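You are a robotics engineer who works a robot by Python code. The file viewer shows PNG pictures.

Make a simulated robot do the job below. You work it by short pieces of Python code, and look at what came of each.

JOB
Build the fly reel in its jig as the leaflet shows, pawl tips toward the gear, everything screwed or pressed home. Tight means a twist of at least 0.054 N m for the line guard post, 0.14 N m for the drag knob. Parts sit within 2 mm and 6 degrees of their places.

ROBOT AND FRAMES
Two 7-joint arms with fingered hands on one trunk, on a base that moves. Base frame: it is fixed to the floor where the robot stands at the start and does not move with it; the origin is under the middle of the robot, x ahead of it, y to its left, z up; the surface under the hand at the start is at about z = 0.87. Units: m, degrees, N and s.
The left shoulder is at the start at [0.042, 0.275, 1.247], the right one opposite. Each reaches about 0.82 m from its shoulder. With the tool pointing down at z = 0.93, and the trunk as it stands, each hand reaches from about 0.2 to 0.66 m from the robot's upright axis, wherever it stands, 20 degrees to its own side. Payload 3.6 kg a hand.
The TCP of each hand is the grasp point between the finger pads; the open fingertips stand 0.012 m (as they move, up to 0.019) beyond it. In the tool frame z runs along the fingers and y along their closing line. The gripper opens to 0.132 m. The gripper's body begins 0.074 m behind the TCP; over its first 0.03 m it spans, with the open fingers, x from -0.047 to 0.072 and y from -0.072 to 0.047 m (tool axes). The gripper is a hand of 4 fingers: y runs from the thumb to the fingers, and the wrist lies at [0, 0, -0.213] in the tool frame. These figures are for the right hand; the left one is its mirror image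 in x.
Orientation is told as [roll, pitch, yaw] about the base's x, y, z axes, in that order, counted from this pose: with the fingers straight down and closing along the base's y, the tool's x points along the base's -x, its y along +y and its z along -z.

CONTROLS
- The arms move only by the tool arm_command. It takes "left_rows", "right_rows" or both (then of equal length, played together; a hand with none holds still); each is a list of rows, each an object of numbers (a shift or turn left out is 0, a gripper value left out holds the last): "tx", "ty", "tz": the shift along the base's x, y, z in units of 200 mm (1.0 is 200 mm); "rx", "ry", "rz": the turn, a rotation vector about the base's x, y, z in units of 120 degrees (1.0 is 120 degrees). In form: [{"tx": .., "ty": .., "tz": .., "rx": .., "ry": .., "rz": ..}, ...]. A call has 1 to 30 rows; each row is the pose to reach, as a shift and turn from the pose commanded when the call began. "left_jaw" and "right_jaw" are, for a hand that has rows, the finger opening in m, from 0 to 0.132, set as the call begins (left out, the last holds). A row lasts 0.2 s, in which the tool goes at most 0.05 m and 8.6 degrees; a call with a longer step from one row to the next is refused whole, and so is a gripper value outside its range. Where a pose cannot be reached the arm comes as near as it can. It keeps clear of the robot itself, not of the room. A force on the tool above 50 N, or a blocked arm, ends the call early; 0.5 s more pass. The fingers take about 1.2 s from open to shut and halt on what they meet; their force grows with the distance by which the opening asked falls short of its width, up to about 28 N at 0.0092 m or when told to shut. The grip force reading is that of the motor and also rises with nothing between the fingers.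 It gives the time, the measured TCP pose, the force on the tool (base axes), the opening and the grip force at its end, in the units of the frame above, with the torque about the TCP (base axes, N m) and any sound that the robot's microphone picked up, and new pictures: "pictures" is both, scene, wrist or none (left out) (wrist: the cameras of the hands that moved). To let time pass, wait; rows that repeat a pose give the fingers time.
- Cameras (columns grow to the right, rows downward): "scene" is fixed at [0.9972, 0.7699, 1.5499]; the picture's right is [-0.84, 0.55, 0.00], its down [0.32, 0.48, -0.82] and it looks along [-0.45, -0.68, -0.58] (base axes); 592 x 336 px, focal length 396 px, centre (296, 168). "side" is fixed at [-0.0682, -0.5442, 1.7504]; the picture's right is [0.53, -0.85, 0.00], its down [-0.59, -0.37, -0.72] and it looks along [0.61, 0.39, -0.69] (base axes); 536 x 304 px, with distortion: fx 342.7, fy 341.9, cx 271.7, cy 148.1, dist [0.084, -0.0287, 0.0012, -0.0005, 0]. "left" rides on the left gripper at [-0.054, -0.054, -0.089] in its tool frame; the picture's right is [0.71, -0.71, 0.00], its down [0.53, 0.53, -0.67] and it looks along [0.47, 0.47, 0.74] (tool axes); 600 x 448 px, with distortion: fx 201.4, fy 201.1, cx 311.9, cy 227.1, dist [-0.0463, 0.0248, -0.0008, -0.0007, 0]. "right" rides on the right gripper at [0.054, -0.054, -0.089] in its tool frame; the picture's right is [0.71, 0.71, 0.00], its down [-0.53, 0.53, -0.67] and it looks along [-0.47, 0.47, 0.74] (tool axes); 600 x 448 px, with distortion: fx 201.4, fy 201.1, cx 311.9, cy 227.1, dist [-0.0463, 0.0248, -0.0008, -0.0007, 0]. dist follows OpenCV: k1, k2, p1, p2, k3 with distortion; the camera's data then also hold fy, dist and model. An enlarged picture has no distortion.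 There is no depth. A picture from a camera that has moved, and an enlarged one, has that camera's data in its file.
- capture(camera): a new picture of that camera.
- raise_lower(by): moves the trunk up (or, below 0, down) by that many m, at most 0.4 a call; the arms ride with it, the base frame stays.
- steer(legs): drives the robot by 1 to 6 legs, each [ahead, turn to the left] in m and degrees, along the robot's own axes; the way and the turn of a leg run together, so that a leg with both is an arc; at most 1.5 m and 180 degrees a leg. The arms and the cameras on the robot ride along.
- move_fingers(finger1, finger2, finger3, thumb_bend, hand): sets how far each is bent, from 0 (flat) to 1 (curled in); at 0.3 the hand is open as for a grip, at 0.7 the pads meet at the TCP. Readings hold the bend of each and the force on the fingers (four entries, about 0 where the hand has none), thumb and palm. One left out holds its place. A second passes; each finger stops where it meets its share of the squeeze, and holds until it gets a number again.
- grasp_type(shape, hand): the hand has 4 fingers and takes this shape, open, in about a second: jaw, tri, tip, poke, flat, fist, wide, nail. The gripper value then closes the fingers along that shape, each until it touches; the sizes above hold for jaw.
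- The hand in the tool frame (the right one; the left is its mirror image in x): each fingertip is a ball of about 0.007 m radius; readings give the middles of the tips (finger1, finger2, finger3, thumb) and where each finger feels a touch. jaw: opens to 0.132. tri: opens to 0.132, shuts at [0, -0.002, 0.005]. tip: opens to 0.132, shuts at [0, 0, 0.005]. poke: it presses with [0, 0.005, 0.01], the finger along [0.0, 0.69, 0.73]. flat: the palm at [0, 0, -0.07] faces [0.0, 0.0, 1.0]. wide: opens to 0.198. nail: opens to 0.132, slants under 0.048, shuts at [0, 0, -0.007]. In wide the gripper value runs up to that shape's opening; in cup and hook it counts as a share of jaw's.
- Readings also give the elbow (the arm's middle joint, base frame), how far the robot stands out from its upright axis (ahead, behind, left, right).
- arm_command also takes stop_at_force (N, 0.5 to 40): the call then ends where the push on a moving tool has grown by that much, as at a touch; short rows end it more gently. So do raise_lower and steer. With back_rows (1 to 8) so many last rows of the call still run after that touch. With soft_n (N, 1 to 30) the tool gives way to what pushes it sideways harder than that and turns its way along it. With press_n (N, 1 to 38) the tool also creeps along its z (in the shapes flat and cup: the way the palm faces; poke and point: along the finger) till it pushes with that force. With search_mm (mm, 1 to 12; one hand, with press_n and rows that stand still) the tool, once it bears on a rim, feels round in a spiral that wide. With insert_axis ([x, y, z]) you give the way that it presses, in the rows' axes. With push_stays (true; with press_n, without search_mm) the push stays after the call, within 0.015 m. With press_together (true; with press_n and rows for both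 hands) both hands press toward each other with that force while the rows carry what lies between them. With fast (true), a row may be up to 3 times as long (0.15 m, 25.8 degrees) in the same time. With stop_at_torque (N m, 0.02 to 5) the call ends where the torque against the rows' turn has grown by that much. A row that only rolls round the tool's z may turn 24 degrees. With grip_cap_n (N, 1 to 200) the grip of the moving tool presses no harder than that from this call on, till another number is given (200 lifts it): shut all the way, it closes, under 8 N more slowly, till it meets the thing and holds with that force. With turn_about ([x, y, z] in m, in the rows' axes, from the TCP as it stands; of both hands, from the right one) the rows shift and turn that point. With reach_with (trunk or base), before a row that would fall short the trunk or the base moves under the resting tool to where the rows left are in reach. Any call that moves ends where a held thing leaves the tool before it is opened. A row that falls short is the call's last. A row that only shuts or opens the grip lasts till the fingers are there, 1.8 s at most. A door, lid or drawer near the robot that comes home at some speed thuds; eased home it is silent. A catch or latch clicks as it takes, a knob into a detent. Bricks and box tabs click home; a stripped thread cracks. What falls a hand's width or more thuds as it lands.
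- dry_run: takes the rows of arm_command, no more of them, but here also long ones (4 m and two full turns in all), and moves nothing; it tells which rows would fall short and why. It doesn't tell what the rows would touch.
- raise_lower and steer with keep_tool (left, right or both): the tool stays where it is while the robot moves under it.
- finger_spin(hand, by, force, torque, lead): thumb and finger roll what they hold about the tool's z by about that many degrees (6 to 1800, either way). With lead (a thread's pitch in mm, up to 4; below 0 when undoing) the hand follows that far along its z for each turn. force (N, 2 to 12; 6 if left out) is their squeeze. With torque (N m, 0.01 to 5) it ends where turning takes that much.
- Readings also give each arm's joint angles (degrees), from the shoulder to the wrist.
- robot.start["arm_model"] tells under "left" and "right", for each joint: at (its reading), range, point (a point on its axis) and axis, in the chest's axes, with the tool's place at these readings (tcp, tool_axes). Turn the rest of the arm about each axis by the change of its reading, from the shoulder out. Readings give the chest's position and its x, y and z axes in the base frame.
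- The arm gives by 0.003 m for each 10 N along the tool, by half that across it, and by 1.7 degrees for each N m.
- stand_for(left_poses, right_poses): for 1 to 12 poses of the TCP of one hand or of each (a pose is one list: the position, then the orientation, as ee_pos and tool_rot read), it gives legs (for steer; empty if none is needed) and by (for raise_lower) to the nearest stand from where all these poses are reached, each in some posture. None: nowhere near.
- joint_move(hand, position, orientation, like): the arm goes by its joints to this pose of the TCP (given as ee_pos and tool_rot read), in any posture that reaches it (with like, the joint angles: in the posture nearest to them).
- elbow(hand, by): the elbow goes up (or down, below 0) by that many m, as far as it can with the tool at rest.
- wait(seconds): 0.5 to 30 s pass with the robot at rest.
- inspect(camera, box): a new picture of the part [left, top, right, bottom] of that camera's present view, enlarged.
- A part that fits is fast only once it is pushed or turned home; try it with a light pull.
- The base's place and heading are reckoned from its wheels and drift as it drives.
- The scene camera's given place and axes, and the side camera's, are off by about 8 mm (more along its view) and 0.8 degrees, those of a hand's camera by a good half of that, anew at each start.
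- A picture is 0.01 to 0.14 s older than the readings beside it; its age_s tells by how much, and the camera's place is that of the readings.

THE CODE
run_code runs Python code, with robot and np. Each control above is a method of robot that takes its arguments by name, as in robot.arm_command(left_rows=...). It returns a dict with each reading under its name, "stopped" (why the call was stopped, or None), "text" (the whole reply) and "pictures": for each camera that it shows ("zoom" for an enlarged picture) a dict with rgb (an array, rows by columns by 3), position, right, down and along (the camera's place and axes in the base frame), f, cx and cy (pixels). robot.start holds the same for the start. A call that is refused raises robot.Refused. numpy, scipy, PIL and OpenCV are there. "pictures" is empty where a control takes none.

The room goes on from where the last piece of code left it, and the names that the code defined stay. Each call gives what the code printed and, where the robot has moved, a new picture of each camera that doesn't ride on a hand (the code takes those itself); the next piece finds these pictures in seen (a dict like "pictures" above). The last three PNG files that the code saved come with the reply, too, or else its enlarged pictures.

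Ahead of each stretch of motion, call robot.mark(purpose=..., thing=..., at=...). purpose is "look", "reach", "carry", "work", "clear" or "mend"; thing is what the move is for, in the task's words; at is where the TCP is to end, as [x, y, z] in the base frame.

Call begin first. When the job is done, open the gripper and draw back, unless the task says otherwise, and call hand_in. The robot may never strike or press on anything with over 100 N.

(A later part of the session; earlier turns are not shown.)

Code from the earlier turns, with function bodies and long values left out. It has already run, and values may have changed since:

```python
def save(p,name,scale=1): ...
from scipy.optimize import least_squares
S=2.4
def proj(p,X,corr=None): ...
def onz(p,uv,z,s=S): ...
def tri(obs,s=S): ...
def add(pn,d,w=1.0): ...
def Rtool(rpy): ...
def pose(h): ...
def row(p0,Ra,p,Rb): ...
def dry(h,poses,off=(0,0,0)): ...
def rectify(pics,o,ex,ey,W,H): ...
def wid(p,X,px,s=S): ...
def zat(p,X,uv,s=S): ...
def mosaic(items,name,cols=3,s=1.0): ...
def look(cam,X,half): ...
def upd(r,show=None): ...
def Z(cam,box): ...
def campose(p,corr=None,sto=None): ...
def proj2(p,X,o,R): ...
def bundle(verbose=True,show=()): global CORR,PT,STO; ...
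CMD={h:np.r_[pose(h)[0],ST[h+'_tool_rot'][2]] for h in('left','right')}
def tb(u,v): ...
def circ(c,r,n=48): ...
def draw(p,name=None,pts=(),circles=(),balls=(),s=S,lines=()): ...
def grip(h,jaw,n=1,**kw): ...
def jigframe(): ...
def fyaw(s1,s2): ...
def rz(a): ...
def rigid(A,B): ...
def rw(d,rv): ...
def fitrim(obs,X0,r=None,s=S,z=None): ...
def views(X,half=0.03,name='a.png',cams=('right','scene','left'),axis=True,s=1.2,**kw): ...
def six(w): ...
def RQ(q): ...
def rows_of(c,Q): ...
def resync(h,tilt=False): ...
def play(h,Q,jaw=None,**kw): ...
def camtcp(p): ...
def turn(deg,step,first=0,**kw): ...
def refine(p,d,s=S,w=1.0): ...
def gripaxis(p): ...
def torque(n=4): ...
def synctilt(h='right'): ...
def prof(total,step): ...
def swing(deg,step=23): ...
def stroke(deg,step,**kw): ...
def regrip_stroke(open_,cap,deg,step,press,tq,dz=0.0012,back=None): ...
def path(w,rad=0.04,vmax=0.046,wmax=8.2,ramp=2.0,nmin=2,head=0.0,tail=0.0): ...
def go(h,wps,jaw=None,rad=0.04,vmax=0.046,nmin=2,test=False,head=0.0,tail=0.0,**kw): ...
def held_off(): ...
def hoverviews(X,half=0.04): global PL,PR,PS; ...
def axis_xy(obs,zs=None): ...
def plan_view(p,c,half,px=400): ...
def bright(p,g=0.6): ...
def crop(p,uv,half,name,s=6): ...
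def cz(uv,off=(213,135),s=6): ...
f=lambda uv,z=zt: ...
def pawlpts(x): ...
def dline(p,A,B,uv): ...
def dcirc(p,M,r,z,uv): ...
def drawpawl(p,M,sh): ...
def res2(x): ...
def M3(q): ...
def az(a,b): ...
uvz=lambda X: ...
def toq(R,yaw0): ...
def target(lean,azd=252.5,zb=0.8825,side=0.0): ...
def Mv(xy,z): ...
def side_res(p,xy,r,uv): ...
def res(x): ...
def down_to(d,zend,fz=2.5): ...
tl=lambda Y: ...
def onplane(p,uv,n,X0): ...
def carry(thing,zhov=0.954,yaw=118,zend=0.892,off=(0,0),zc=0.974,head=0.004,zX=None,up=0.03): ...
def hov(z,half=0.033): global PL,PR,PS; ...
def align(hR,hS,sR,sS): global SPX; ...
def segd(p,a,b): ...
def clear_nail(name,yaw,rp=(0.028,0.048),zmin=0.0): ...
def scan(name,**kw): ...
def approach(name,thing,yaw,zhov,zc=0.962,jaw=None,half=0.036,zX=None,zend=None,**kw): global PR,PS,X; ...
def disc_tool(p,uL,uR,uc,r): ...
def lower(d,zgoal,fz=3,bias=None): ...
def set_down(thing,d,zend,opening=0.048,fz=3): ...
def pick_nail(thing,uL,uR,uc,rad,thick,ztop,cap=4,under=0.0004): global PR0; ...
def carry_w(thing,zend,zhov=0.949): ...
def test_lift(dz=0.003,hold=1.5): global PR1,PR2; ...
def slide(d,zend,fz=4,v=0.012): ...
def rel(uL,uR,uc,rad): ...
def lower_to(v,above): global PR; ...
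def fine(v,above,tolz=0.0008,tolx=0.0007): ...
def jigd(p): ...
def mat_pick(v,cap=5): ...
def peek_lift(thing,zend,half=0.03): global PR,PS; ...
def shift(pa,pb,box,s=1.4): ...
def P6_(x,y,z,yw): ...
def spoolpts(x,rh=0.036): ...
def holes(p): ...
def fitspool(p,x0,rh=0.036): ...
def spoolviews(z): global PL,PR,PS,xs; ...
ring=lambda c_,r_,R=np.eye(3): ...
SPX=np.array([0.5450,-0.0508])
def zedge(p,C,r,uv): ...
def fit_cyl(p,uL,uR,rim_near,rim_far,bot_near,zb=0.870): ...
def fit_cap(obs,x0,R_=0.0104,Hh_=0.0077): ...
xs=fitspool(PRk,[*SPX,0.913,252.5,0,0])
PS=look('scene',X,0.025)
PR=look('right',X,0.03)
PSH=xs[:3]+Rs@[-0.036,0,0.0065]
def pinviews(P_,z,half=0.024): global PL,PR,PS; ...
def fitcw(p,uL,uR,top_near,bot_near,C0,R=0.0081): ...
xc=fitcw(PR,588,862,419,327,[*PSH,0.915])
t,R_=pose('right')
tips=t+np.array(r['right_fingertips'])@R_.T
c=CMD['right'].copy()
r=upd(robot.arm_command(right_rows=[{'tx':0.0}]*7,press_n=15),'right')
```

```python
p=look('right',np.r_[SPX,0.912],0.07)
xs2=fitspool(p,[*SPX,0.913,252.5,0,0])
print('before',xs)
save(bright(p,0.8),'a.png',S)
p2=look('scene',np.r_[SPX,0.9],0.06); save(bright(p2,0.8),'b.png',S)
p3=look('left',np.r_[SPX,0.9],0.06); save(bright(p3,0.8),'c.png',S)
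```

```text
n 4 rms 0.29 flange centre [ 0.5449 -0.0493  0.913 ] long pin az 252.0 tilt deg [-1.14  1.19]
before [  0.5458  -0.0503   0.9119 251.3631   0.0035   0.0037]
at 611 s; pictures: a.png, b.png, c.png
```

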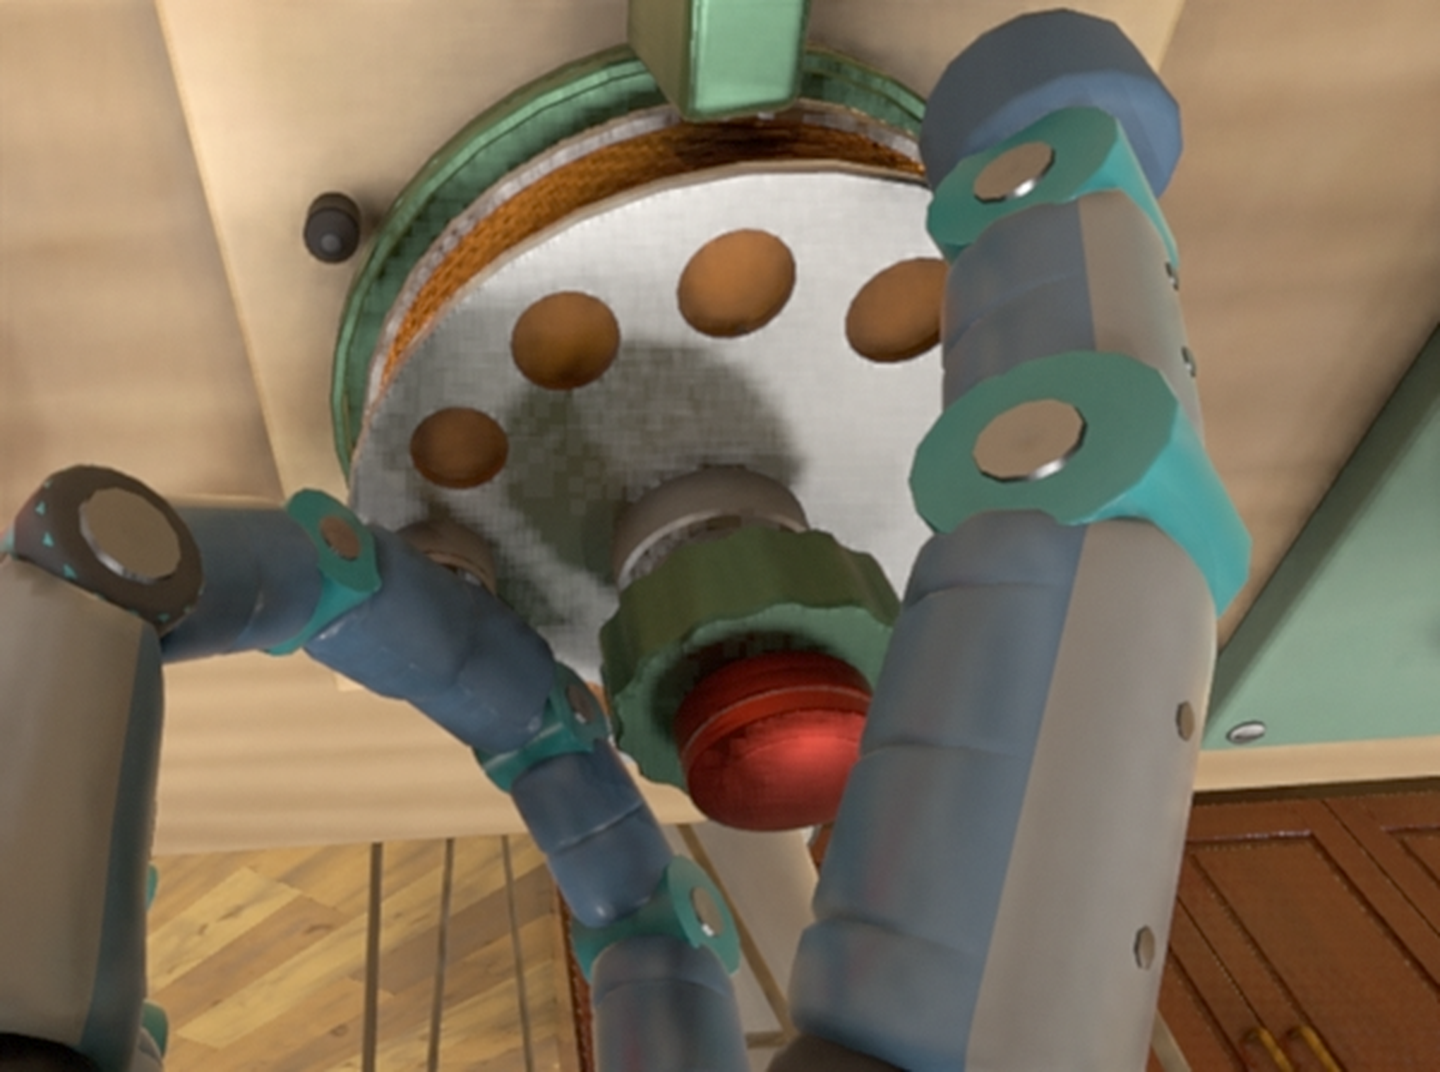

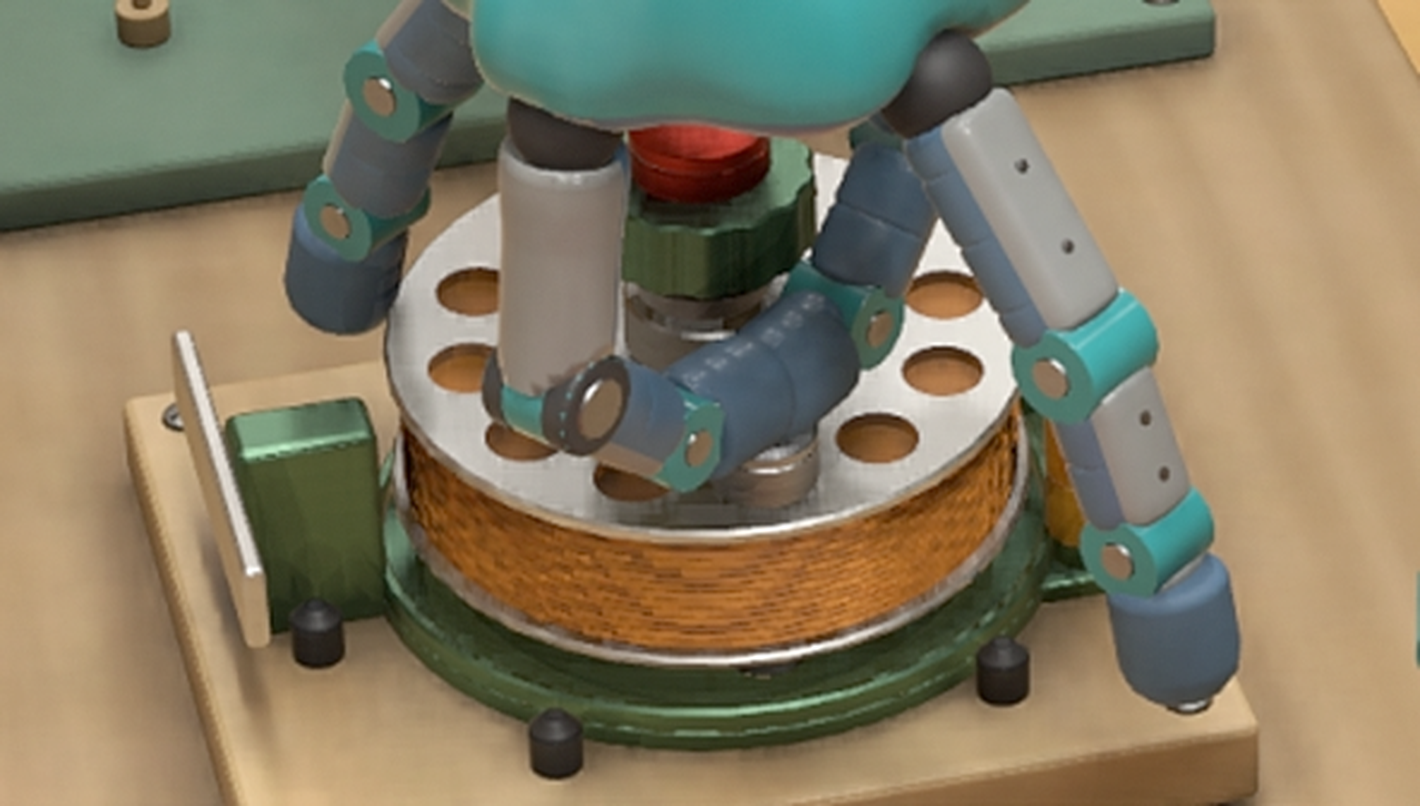

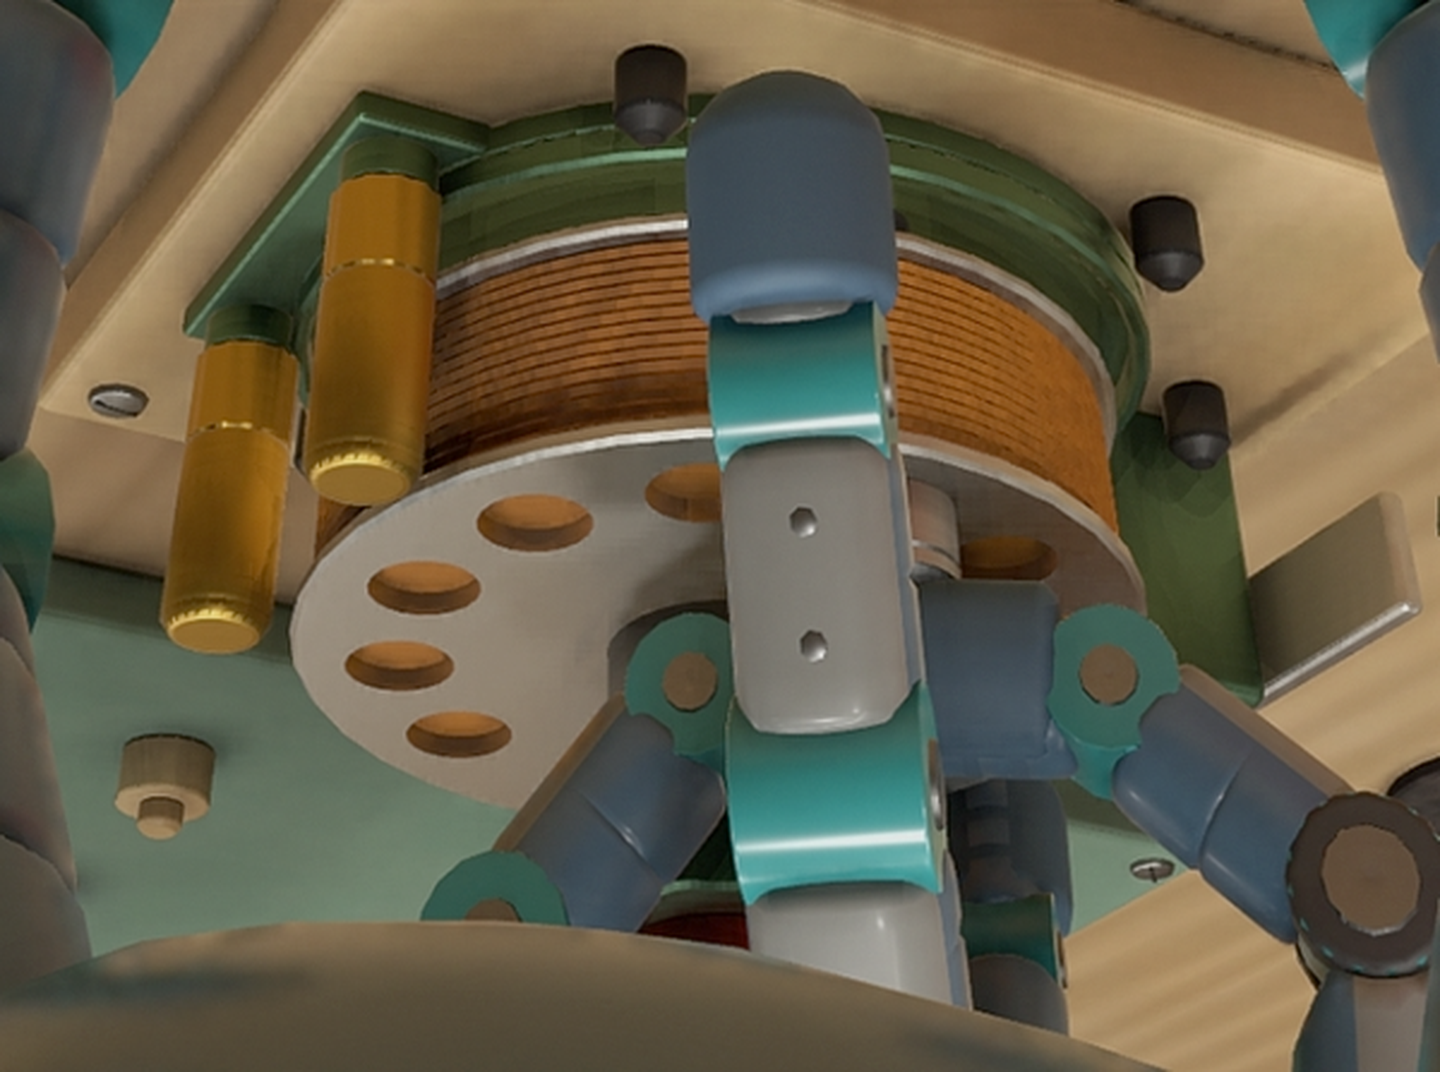

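```python
print(PT.keys())
key=[k for k in PT if 'hand' in k][0]; print(key,PT[key])
r=approach(key,'handle',52,0.914,zc=0.980,jaw=0.027,half=0.036,zend=0.888)
print(r['stopped'])
```

```text
dict_keys(['mA', 'mB', 'mC', 'mD', 'steel1', 'steel2', 'gear', 'cork1', 'cork2', 'cork3', 'blue', 'black', 'post1', 'post2', 'bear1', 'bear2', 'pawl1', 'pawl2', 'knob', 'cap', 'handle', 'cw', 'spool', 'J1', 'J2', 'J3', 'J4', 'p1', 'p2', 'p3', 'p4', 'p5', 'p6', 'f_sp', 'f_pw1', 'f_pw2', 'f_s1', 'f_s2', 'f_ft1', 'f_ft2', 'h_s1', 'h_s2', 'h_pw1', 'h_sp', 'h_pw2', 'h_ft1', 'h_ft2', 'g_s1', 'g_s2', 'g_pw1', 'g_sp', 'g_ft2', 'j_s1', 'j_s2', 'j_pw1', 'j_pw2', 'j_sp', 'j_ft1', 'j_ft2', 'k_pw1', 'k_pw2', 'k_ft1', 'k_ft2', 'k_post', 'k_sp', 'm_pw1', 'm_post', 'm_sp', 'm_ft1', 'm_ft2', 'm_s2', 'n_post', 'n_sp', 'n_pw1', 'n_pw2', 'n_s2', 'n_ft1', 'n_ft2', 'corkF'])
handle [ 0.5731 -0.3849  0.9   ]
t 614.6 stop: None | pos [0.5696, -0.387, 0.9071] rot [0.6, -0.4, 52.1] F [0.1, 0.1, -0.3] T [-0.03, -0.02, -0.02] gap 0.0269 grip 0.1 ff [0.0, 0.0, 0.0, 0.0, 0.0, 0.0]
   > right joints allow a turn about the tool's z of: [90.0, -250.0]
   meas-cmd mm [-3.5 -2.1 -6.9] q [48.3, 69.8, -64.6, 99.4, -101.6, 73.1, 77.5]
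[[0.0928, -0.0002, -0.006], [0.0005, 0.0199, -0.0072], [-0.0926, 0.0003, -0.0062], [0.0, -0.0195, -0.0075]]
None
at 615 s; pictures: scene, side, a.png, b.png
```

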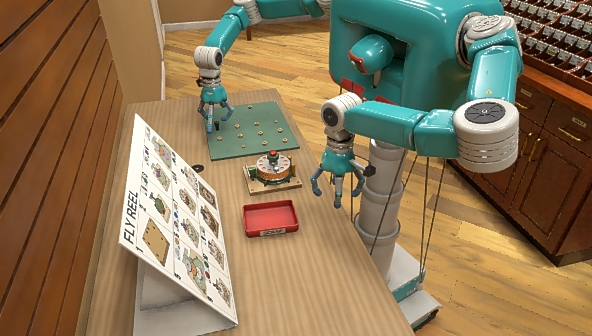

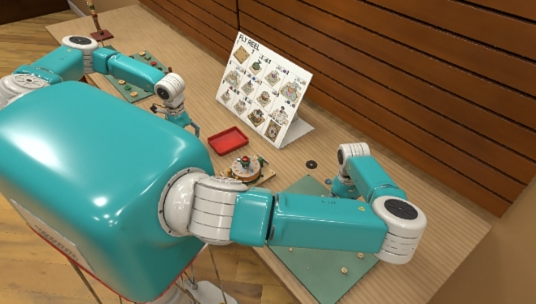

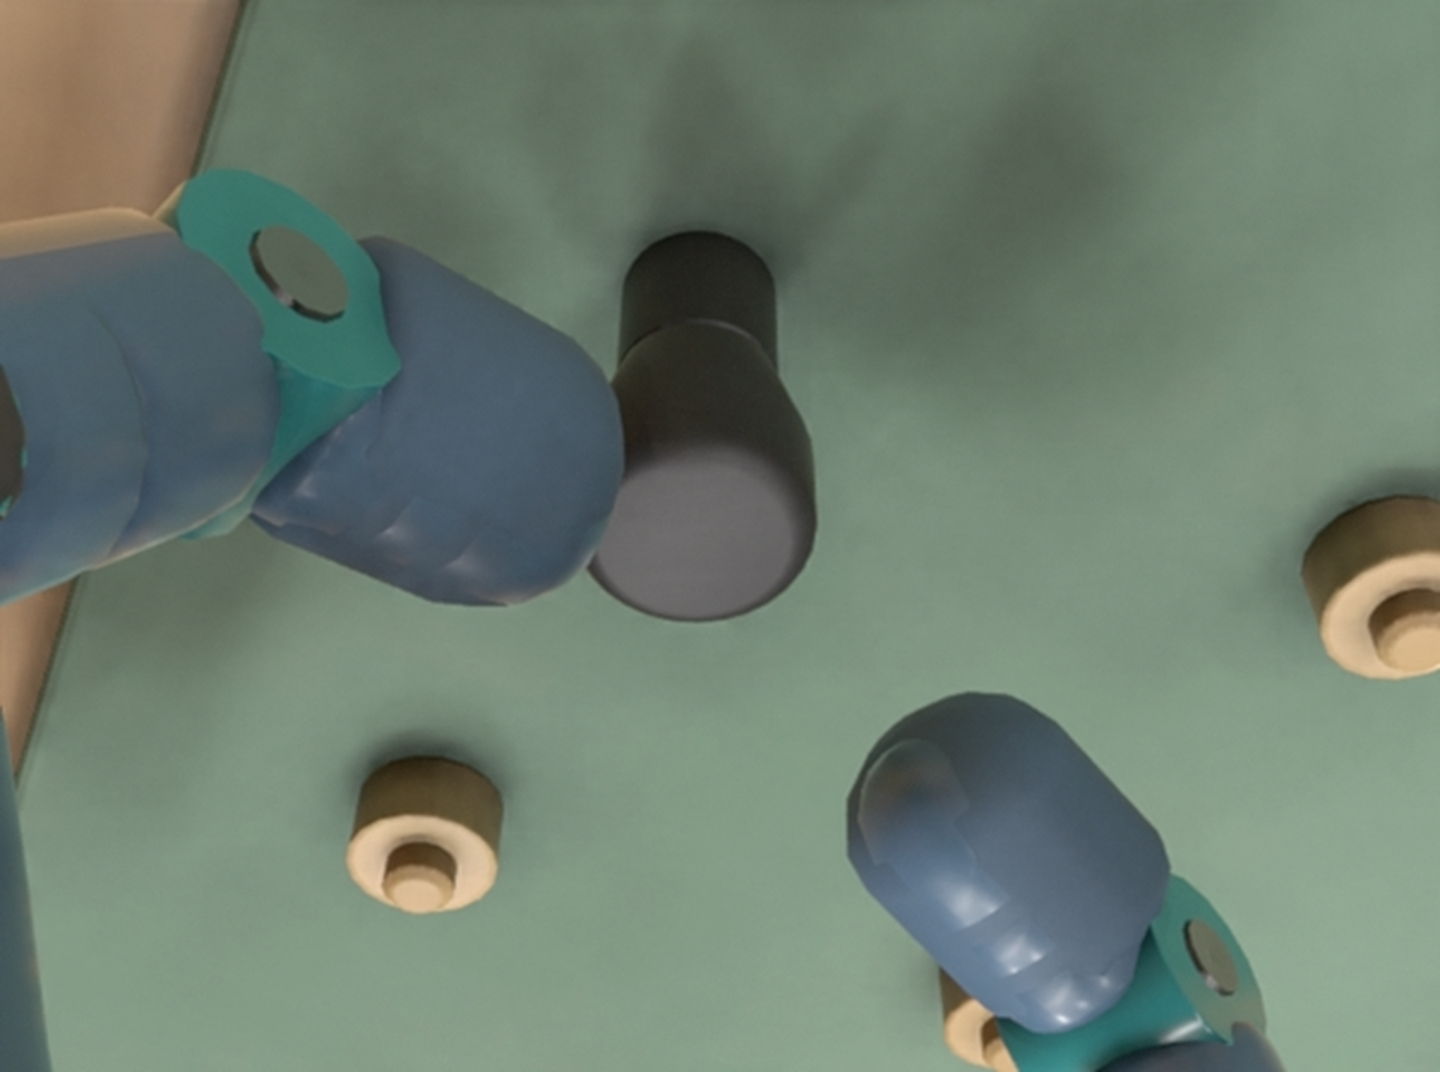

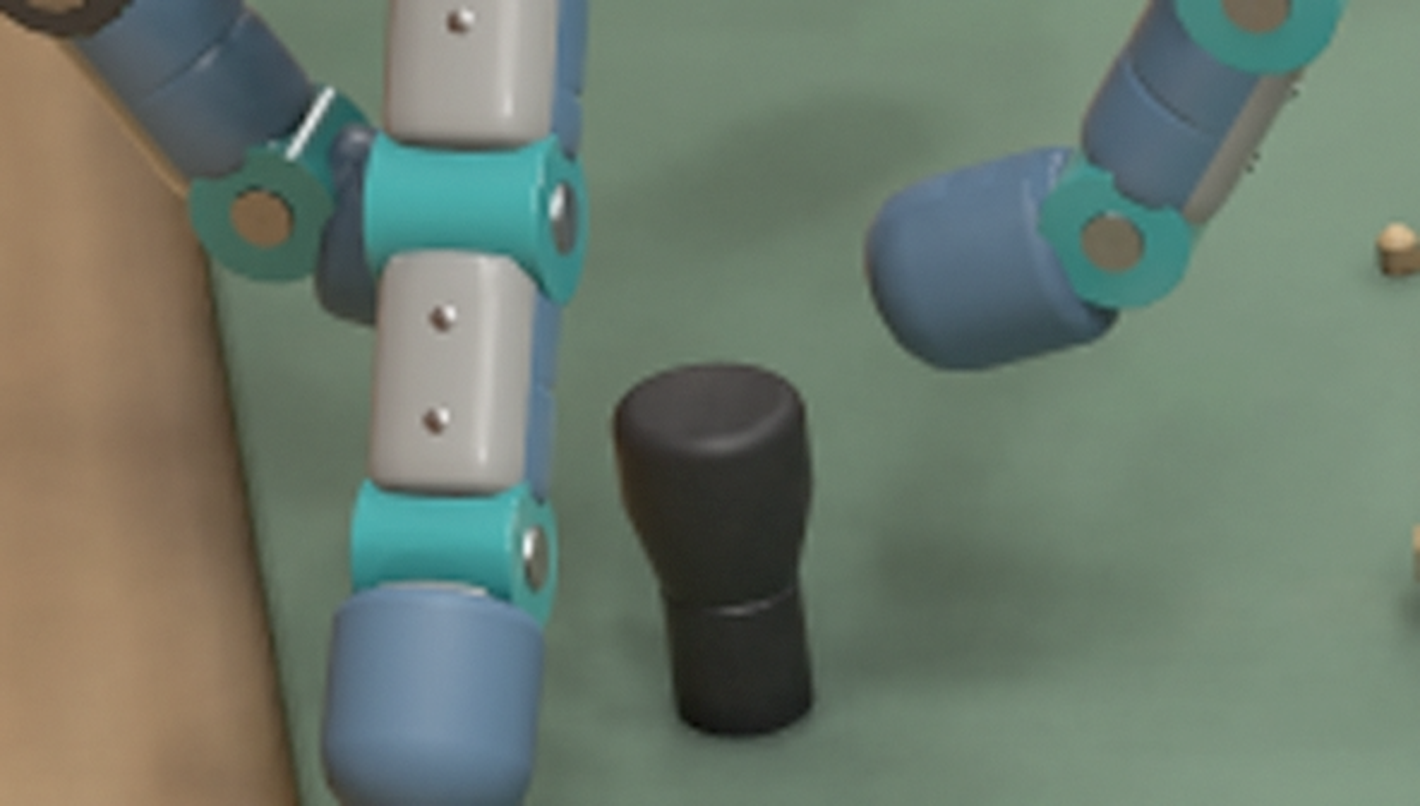

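```python
resync('right')
def f(x):
    b=proj(PR,ring(np.r_[x[:2],0.870],x[2]))*S
    b2=proj(PR,ring(np.r_[x[:2],0.881],x[2]*0.97))*S
    h=proj(PR,ring(np.r_[x[:2],x[4]-0.003],x[3]))*S
    t=proj(PR,ring(np.r_[x[:2],x[4]-0.001],x[3]-0.0006))*S
    return [b[:,0].min()-622,b[:,0].max()-775,b[:,1].min()-231,h[:,0].max()-817,t[:,1].max()-621]
s=least_squares(f,[0.573,-0.385,0.006,0.0085,0.9],x_scale=1e-3); print(s.x.round(4),s.fun.round(1))
HX=s.x[:2]
print(axis_xy([(PR,(698,400)),(PS,(728,550))]))
print('grip',gripaxis(PR))
for nm,uv in (('top',(711,405)),('base',(745,700))): print(nm,zat(PS,np.r_[HX,0],uv))
pS=look('scene',np.r_[SPX,0.91],0.05); save(bright(pS,0.8),'b.png',S)
pL=look('left',np.r_[SPX,0.91],0.055); save(bright(pL,0.8),'c.png',S)
draw(PR,'a.png',circles=[(np.r_[HX,0.87],s.x[2]),(np.r_[HX,s.x[4]-0.003],s.x[3])],pts=[np.r_[gripaxis(PR)[:2],0.9]]);
```

```text
[ 0.5748 -0.3842  0.0061  0.0086  0.9004] [ 0.  0. -0. -0. -0.]
(array([ 0.5744, -0.3815]), array([ 0., -0.]))
grip [ 0.5712 -0.3861  0.9069]
top 0.9004809453273495
base 0.870842507063844
at 615 s; pictures: b.png, c.png, a.png
```

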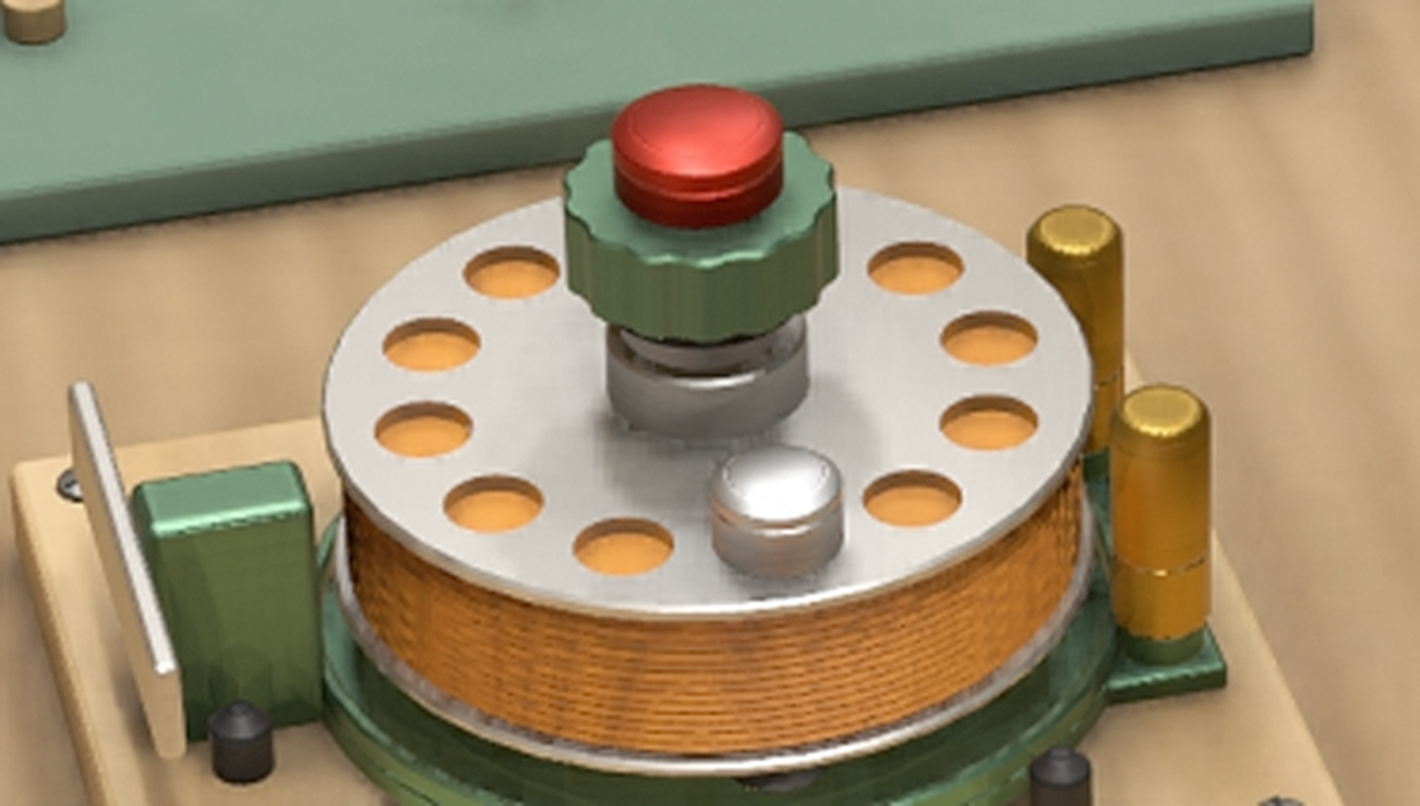

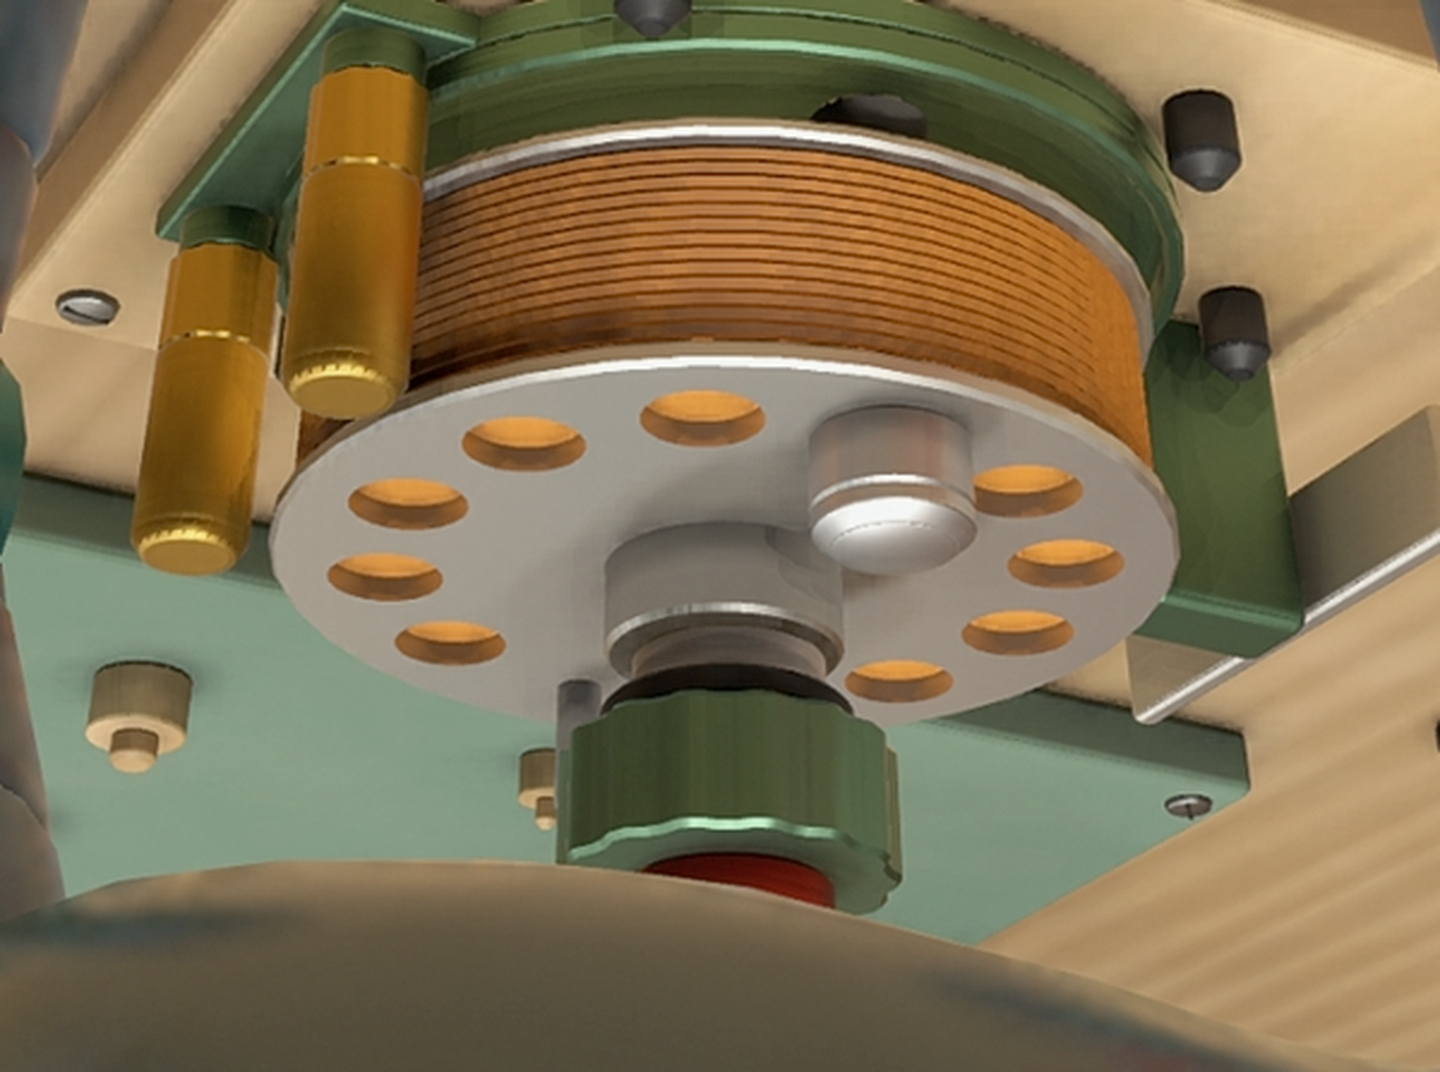

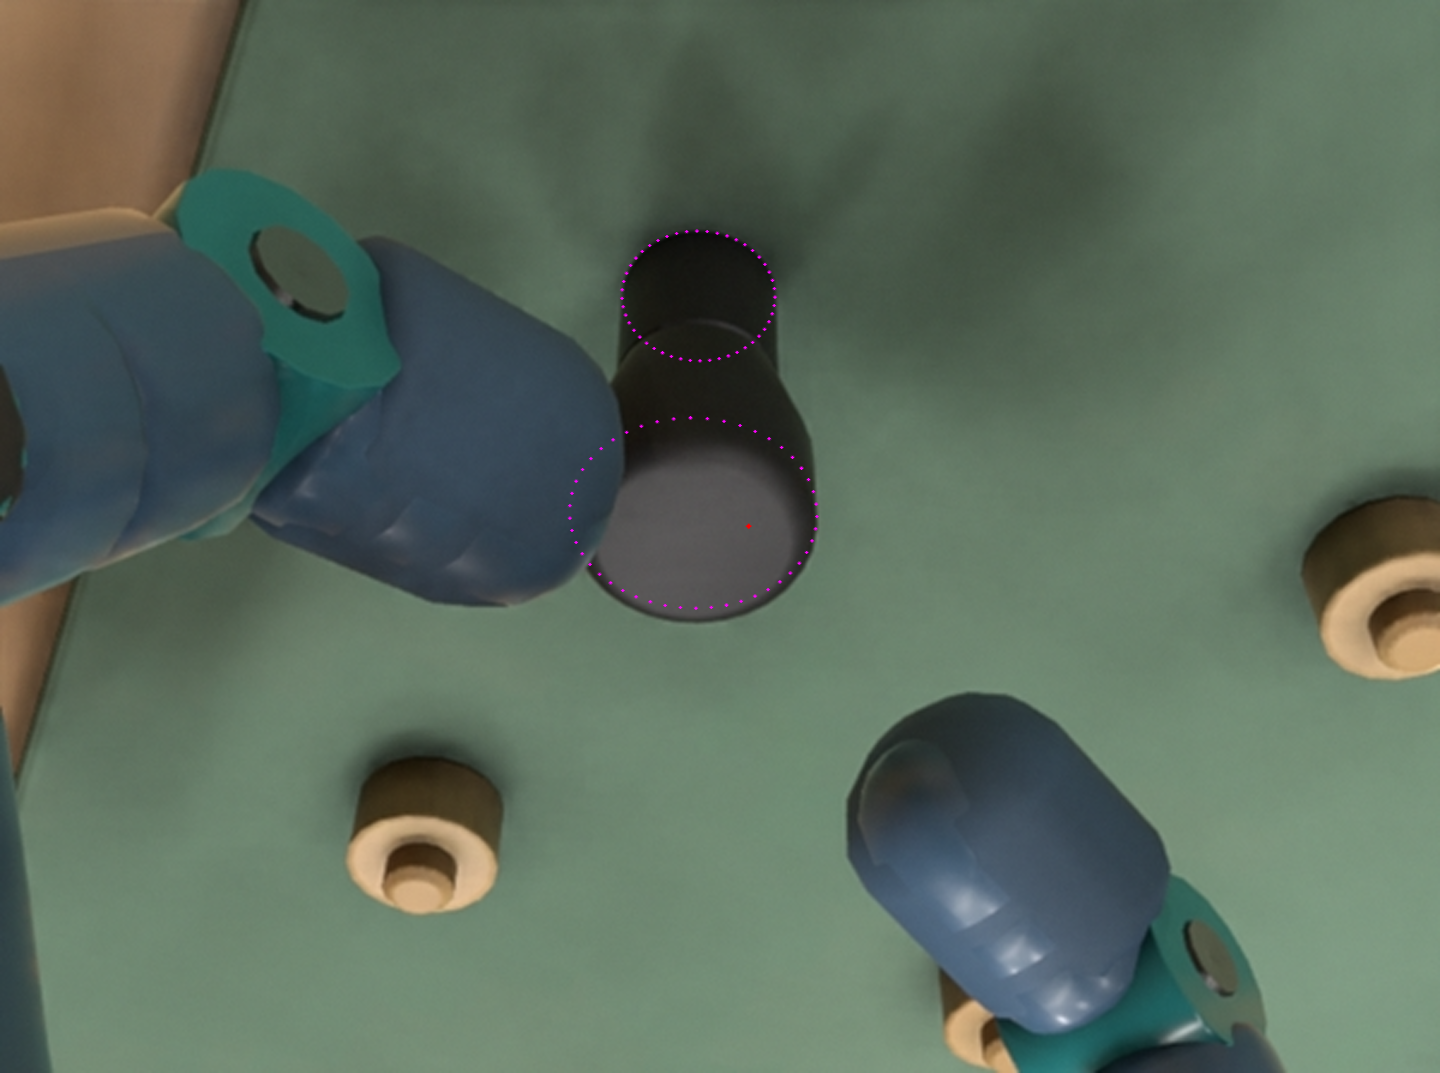

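```python
r=upd(robot.capture(camera='right')); resync('right'); print(CMD['right'])
d=HX-gripaxis(PR)[:2]; print(d)
robot.mark(purpose='reach',thing='handle',at=[HX[0],HX[1],0.886])
c=CMD['right'].copy(); T=c[:2]+d
r=play('right',np.array([[*(c[:2]+0.8*d),0.905,52,0,0],[*T,0.899,52,0,0],[*T,0.892,52,0,0],[*T,0.8875,52,0,0],[*T,0.8865,52,0,0]]))
PR=look('right',np.r_[HX,0.888],0.03); PS=look('scene',np.r_[HX,0.888],0.028)
print(gripaxis(PR))
draw(bright(PR,0.8),'a.png',circles=[(np.r_[HX,0.87],0.0061),(np.r_[HX,0.8974],0.0086)],pts=[np.r_[gripaxis(PR)[:2],0.9]]); save(bright(PS,0.8),'b.png',S)
```

```text
[ 0.5696 -0.387   0.9071 52.1     0.      0.    ]
[0.0036 0.0018]
t 616.1 stop: None | pos [0.574, -0.3844, 0.8866] rot [0.6, -0.3, 52.2] F [-1.0, 0.0, -0.7] T [0.03, 0.03, 0.0] gap 0.0269 grip 0.1 ff [0.0, 0.1, 0.1, 0.1, 0.0, 0.0]
   > right joints allow a turn about the tool's z of: [100.0, -250.0]
   meas-cmd mm [0.8 0.8 0.1] q [47.3, 67.4, -65.5, 96.5, -103.2, 71.4, 76.7]
[ 0.5746 -0.3844  0.886 ]
at 616 s; pictures: scene, side, a.png, b.png
```

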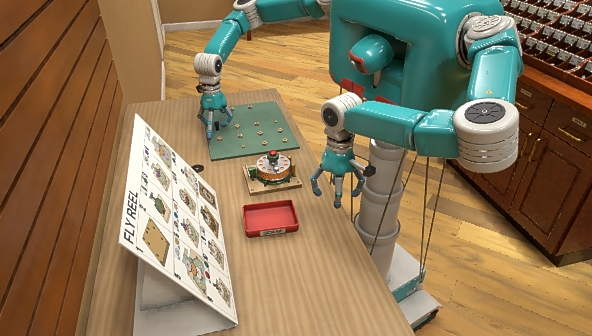

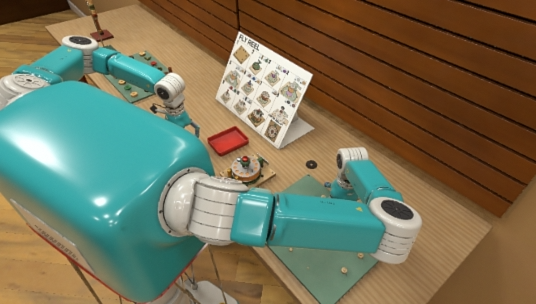

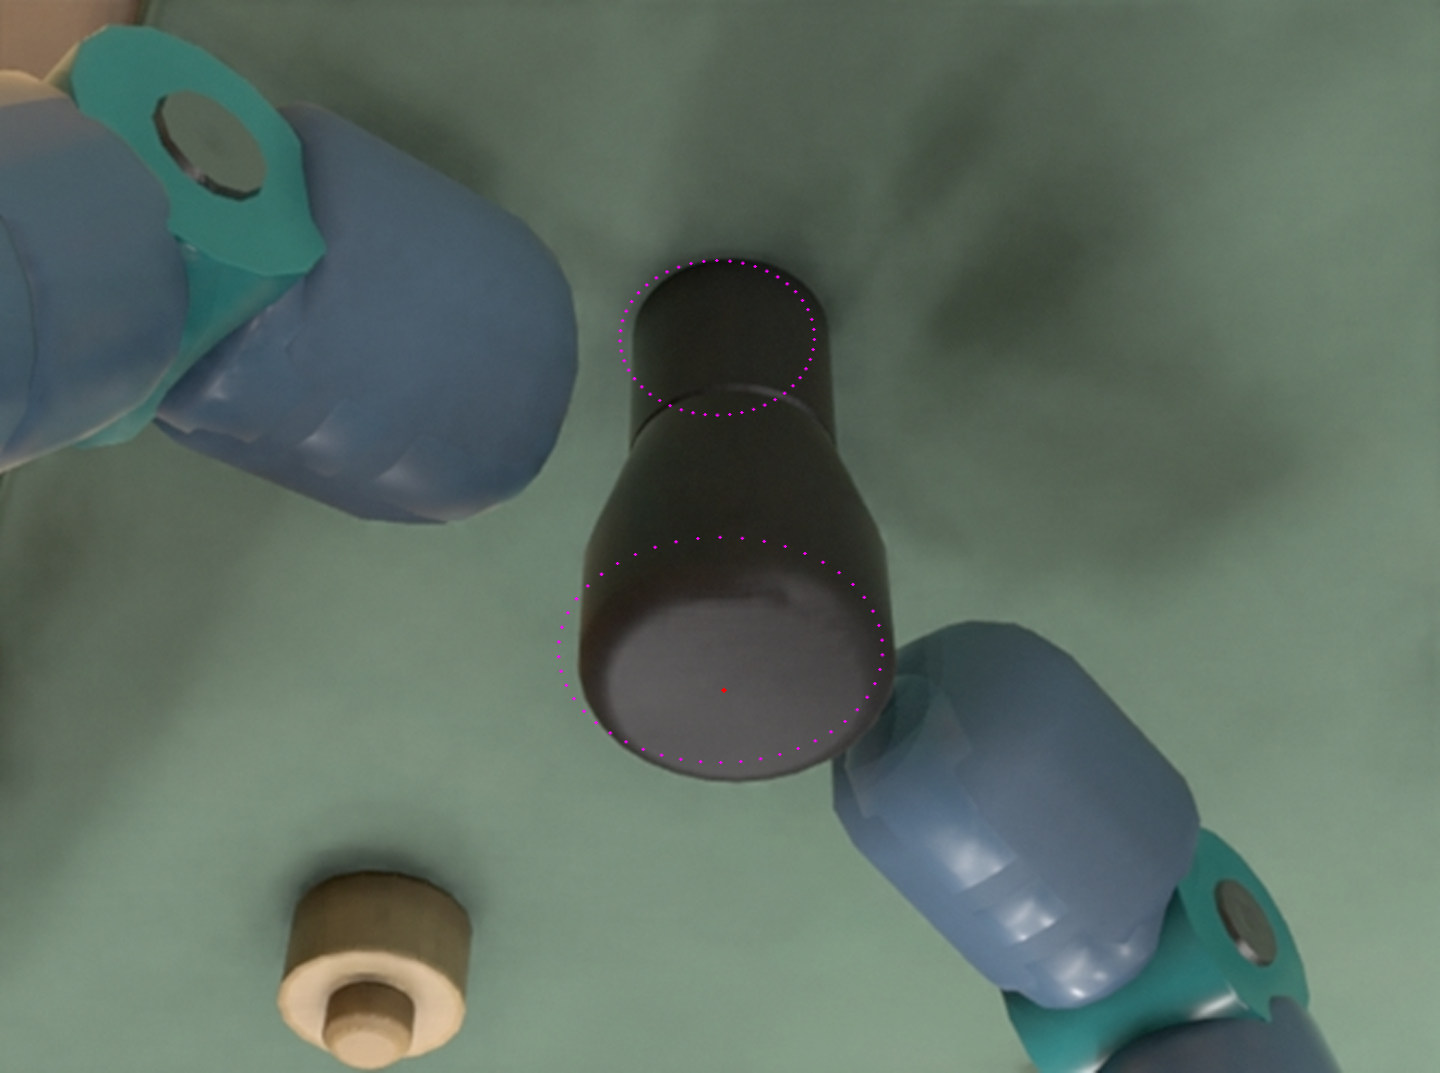

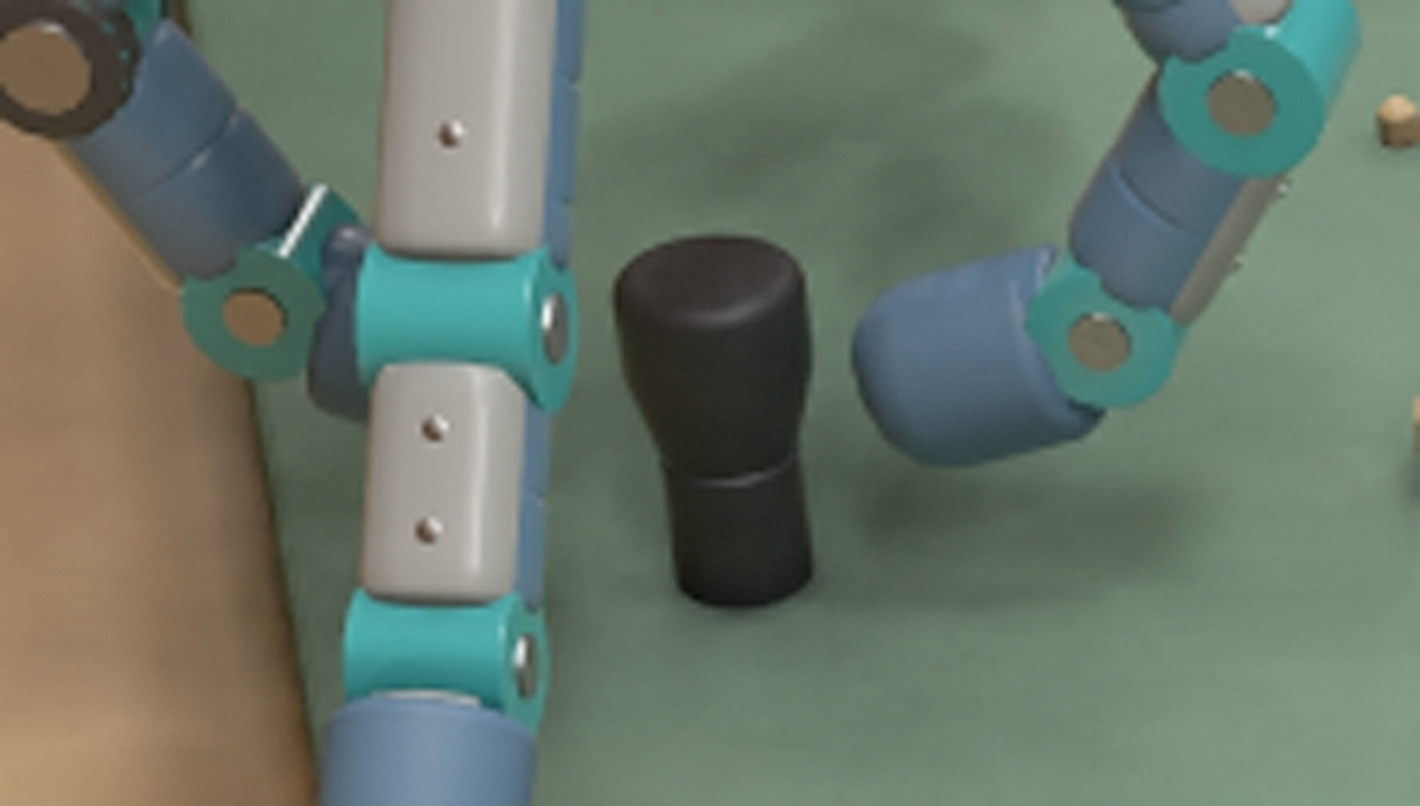

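```python
u=np.array([np.cos(np.radians(232)),np.sin(np.radians(232))])
dm=min((np.linalg.norm(PT[k][:2]-(HX+u*s_)),k) for k in ('steel1','steel2','gear','cork1','cork2','cork3','blue','black','post1','post2','bear1','bear2','pawl1','pawl2','knob','cap','cw','spool') for s_ in (0.075,0.085,0.093))
print(dm)
assert dm[0]>0.016
r=grip('right',0.0,grip_cap_n=6)
PR=look('right',np.r_[HX,0.888],0.03); PS=look('scene',np.r_[HX,0.888],0.028)
draw(bright(PR,0.8),'a.png',pts=[np.r_[gripaxis(PR)[:2],0.9]]); save(bright(PS,0.8),'b.png',S)
```

```text
(np.float64(0.015268129123877549), 'bear2')
Traceback (most recent call last):
  File "code232", line 4, in <module>
    assert dm[0]>0.016
           ^^^^^^^^^^^
AssertionError
at 616 s; pictures: none, as the robot has not moved
```

```python
r=grip('right',0.0,grip_cap_n=6)
PR=look('right',np.r_[HX,0.888],0.03); PS=look('scene',np.r_[HX,0.888],0.028)
draw(bright(PR,0.8),'a.png',pts=[np.r_[gripaxis(PR)[:2],0.9]]); save(bright(PS,0.8),'b.png',S)
```

```text
t 617.4 stop: None | pos [0.5739, -0.3847, 0.8868] rot [0.5, -0.3, 52.2] F [0.5, 0.0, 0.1] T [-0.03, 0.01, -0.01] gap 0.0147 grip 5.9 ff [0.0, 4.5, 0.0, 0.1, 4.6, 0.0]
   > left_mean force: [0.03, 0.07, -0.05]
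   > right_mean force: [-0.08, 0.05, 0.03]
   > right_touch: [-, [0.0001, 0.0082, -0.0063], -, [-0.0003, -0.0088, -0.007]]
   > right joints allow a turn about the tool's z of: [100.0, -250.0]
   tips mm [[87.9, -0.1, -3.1], [0.2, 12.8, -7.9], [-87.8, 0.3, -2.9], [0.2, -12.6, -7.7]]
at 617 s; pictures: scene, side, a.png, b.png
```

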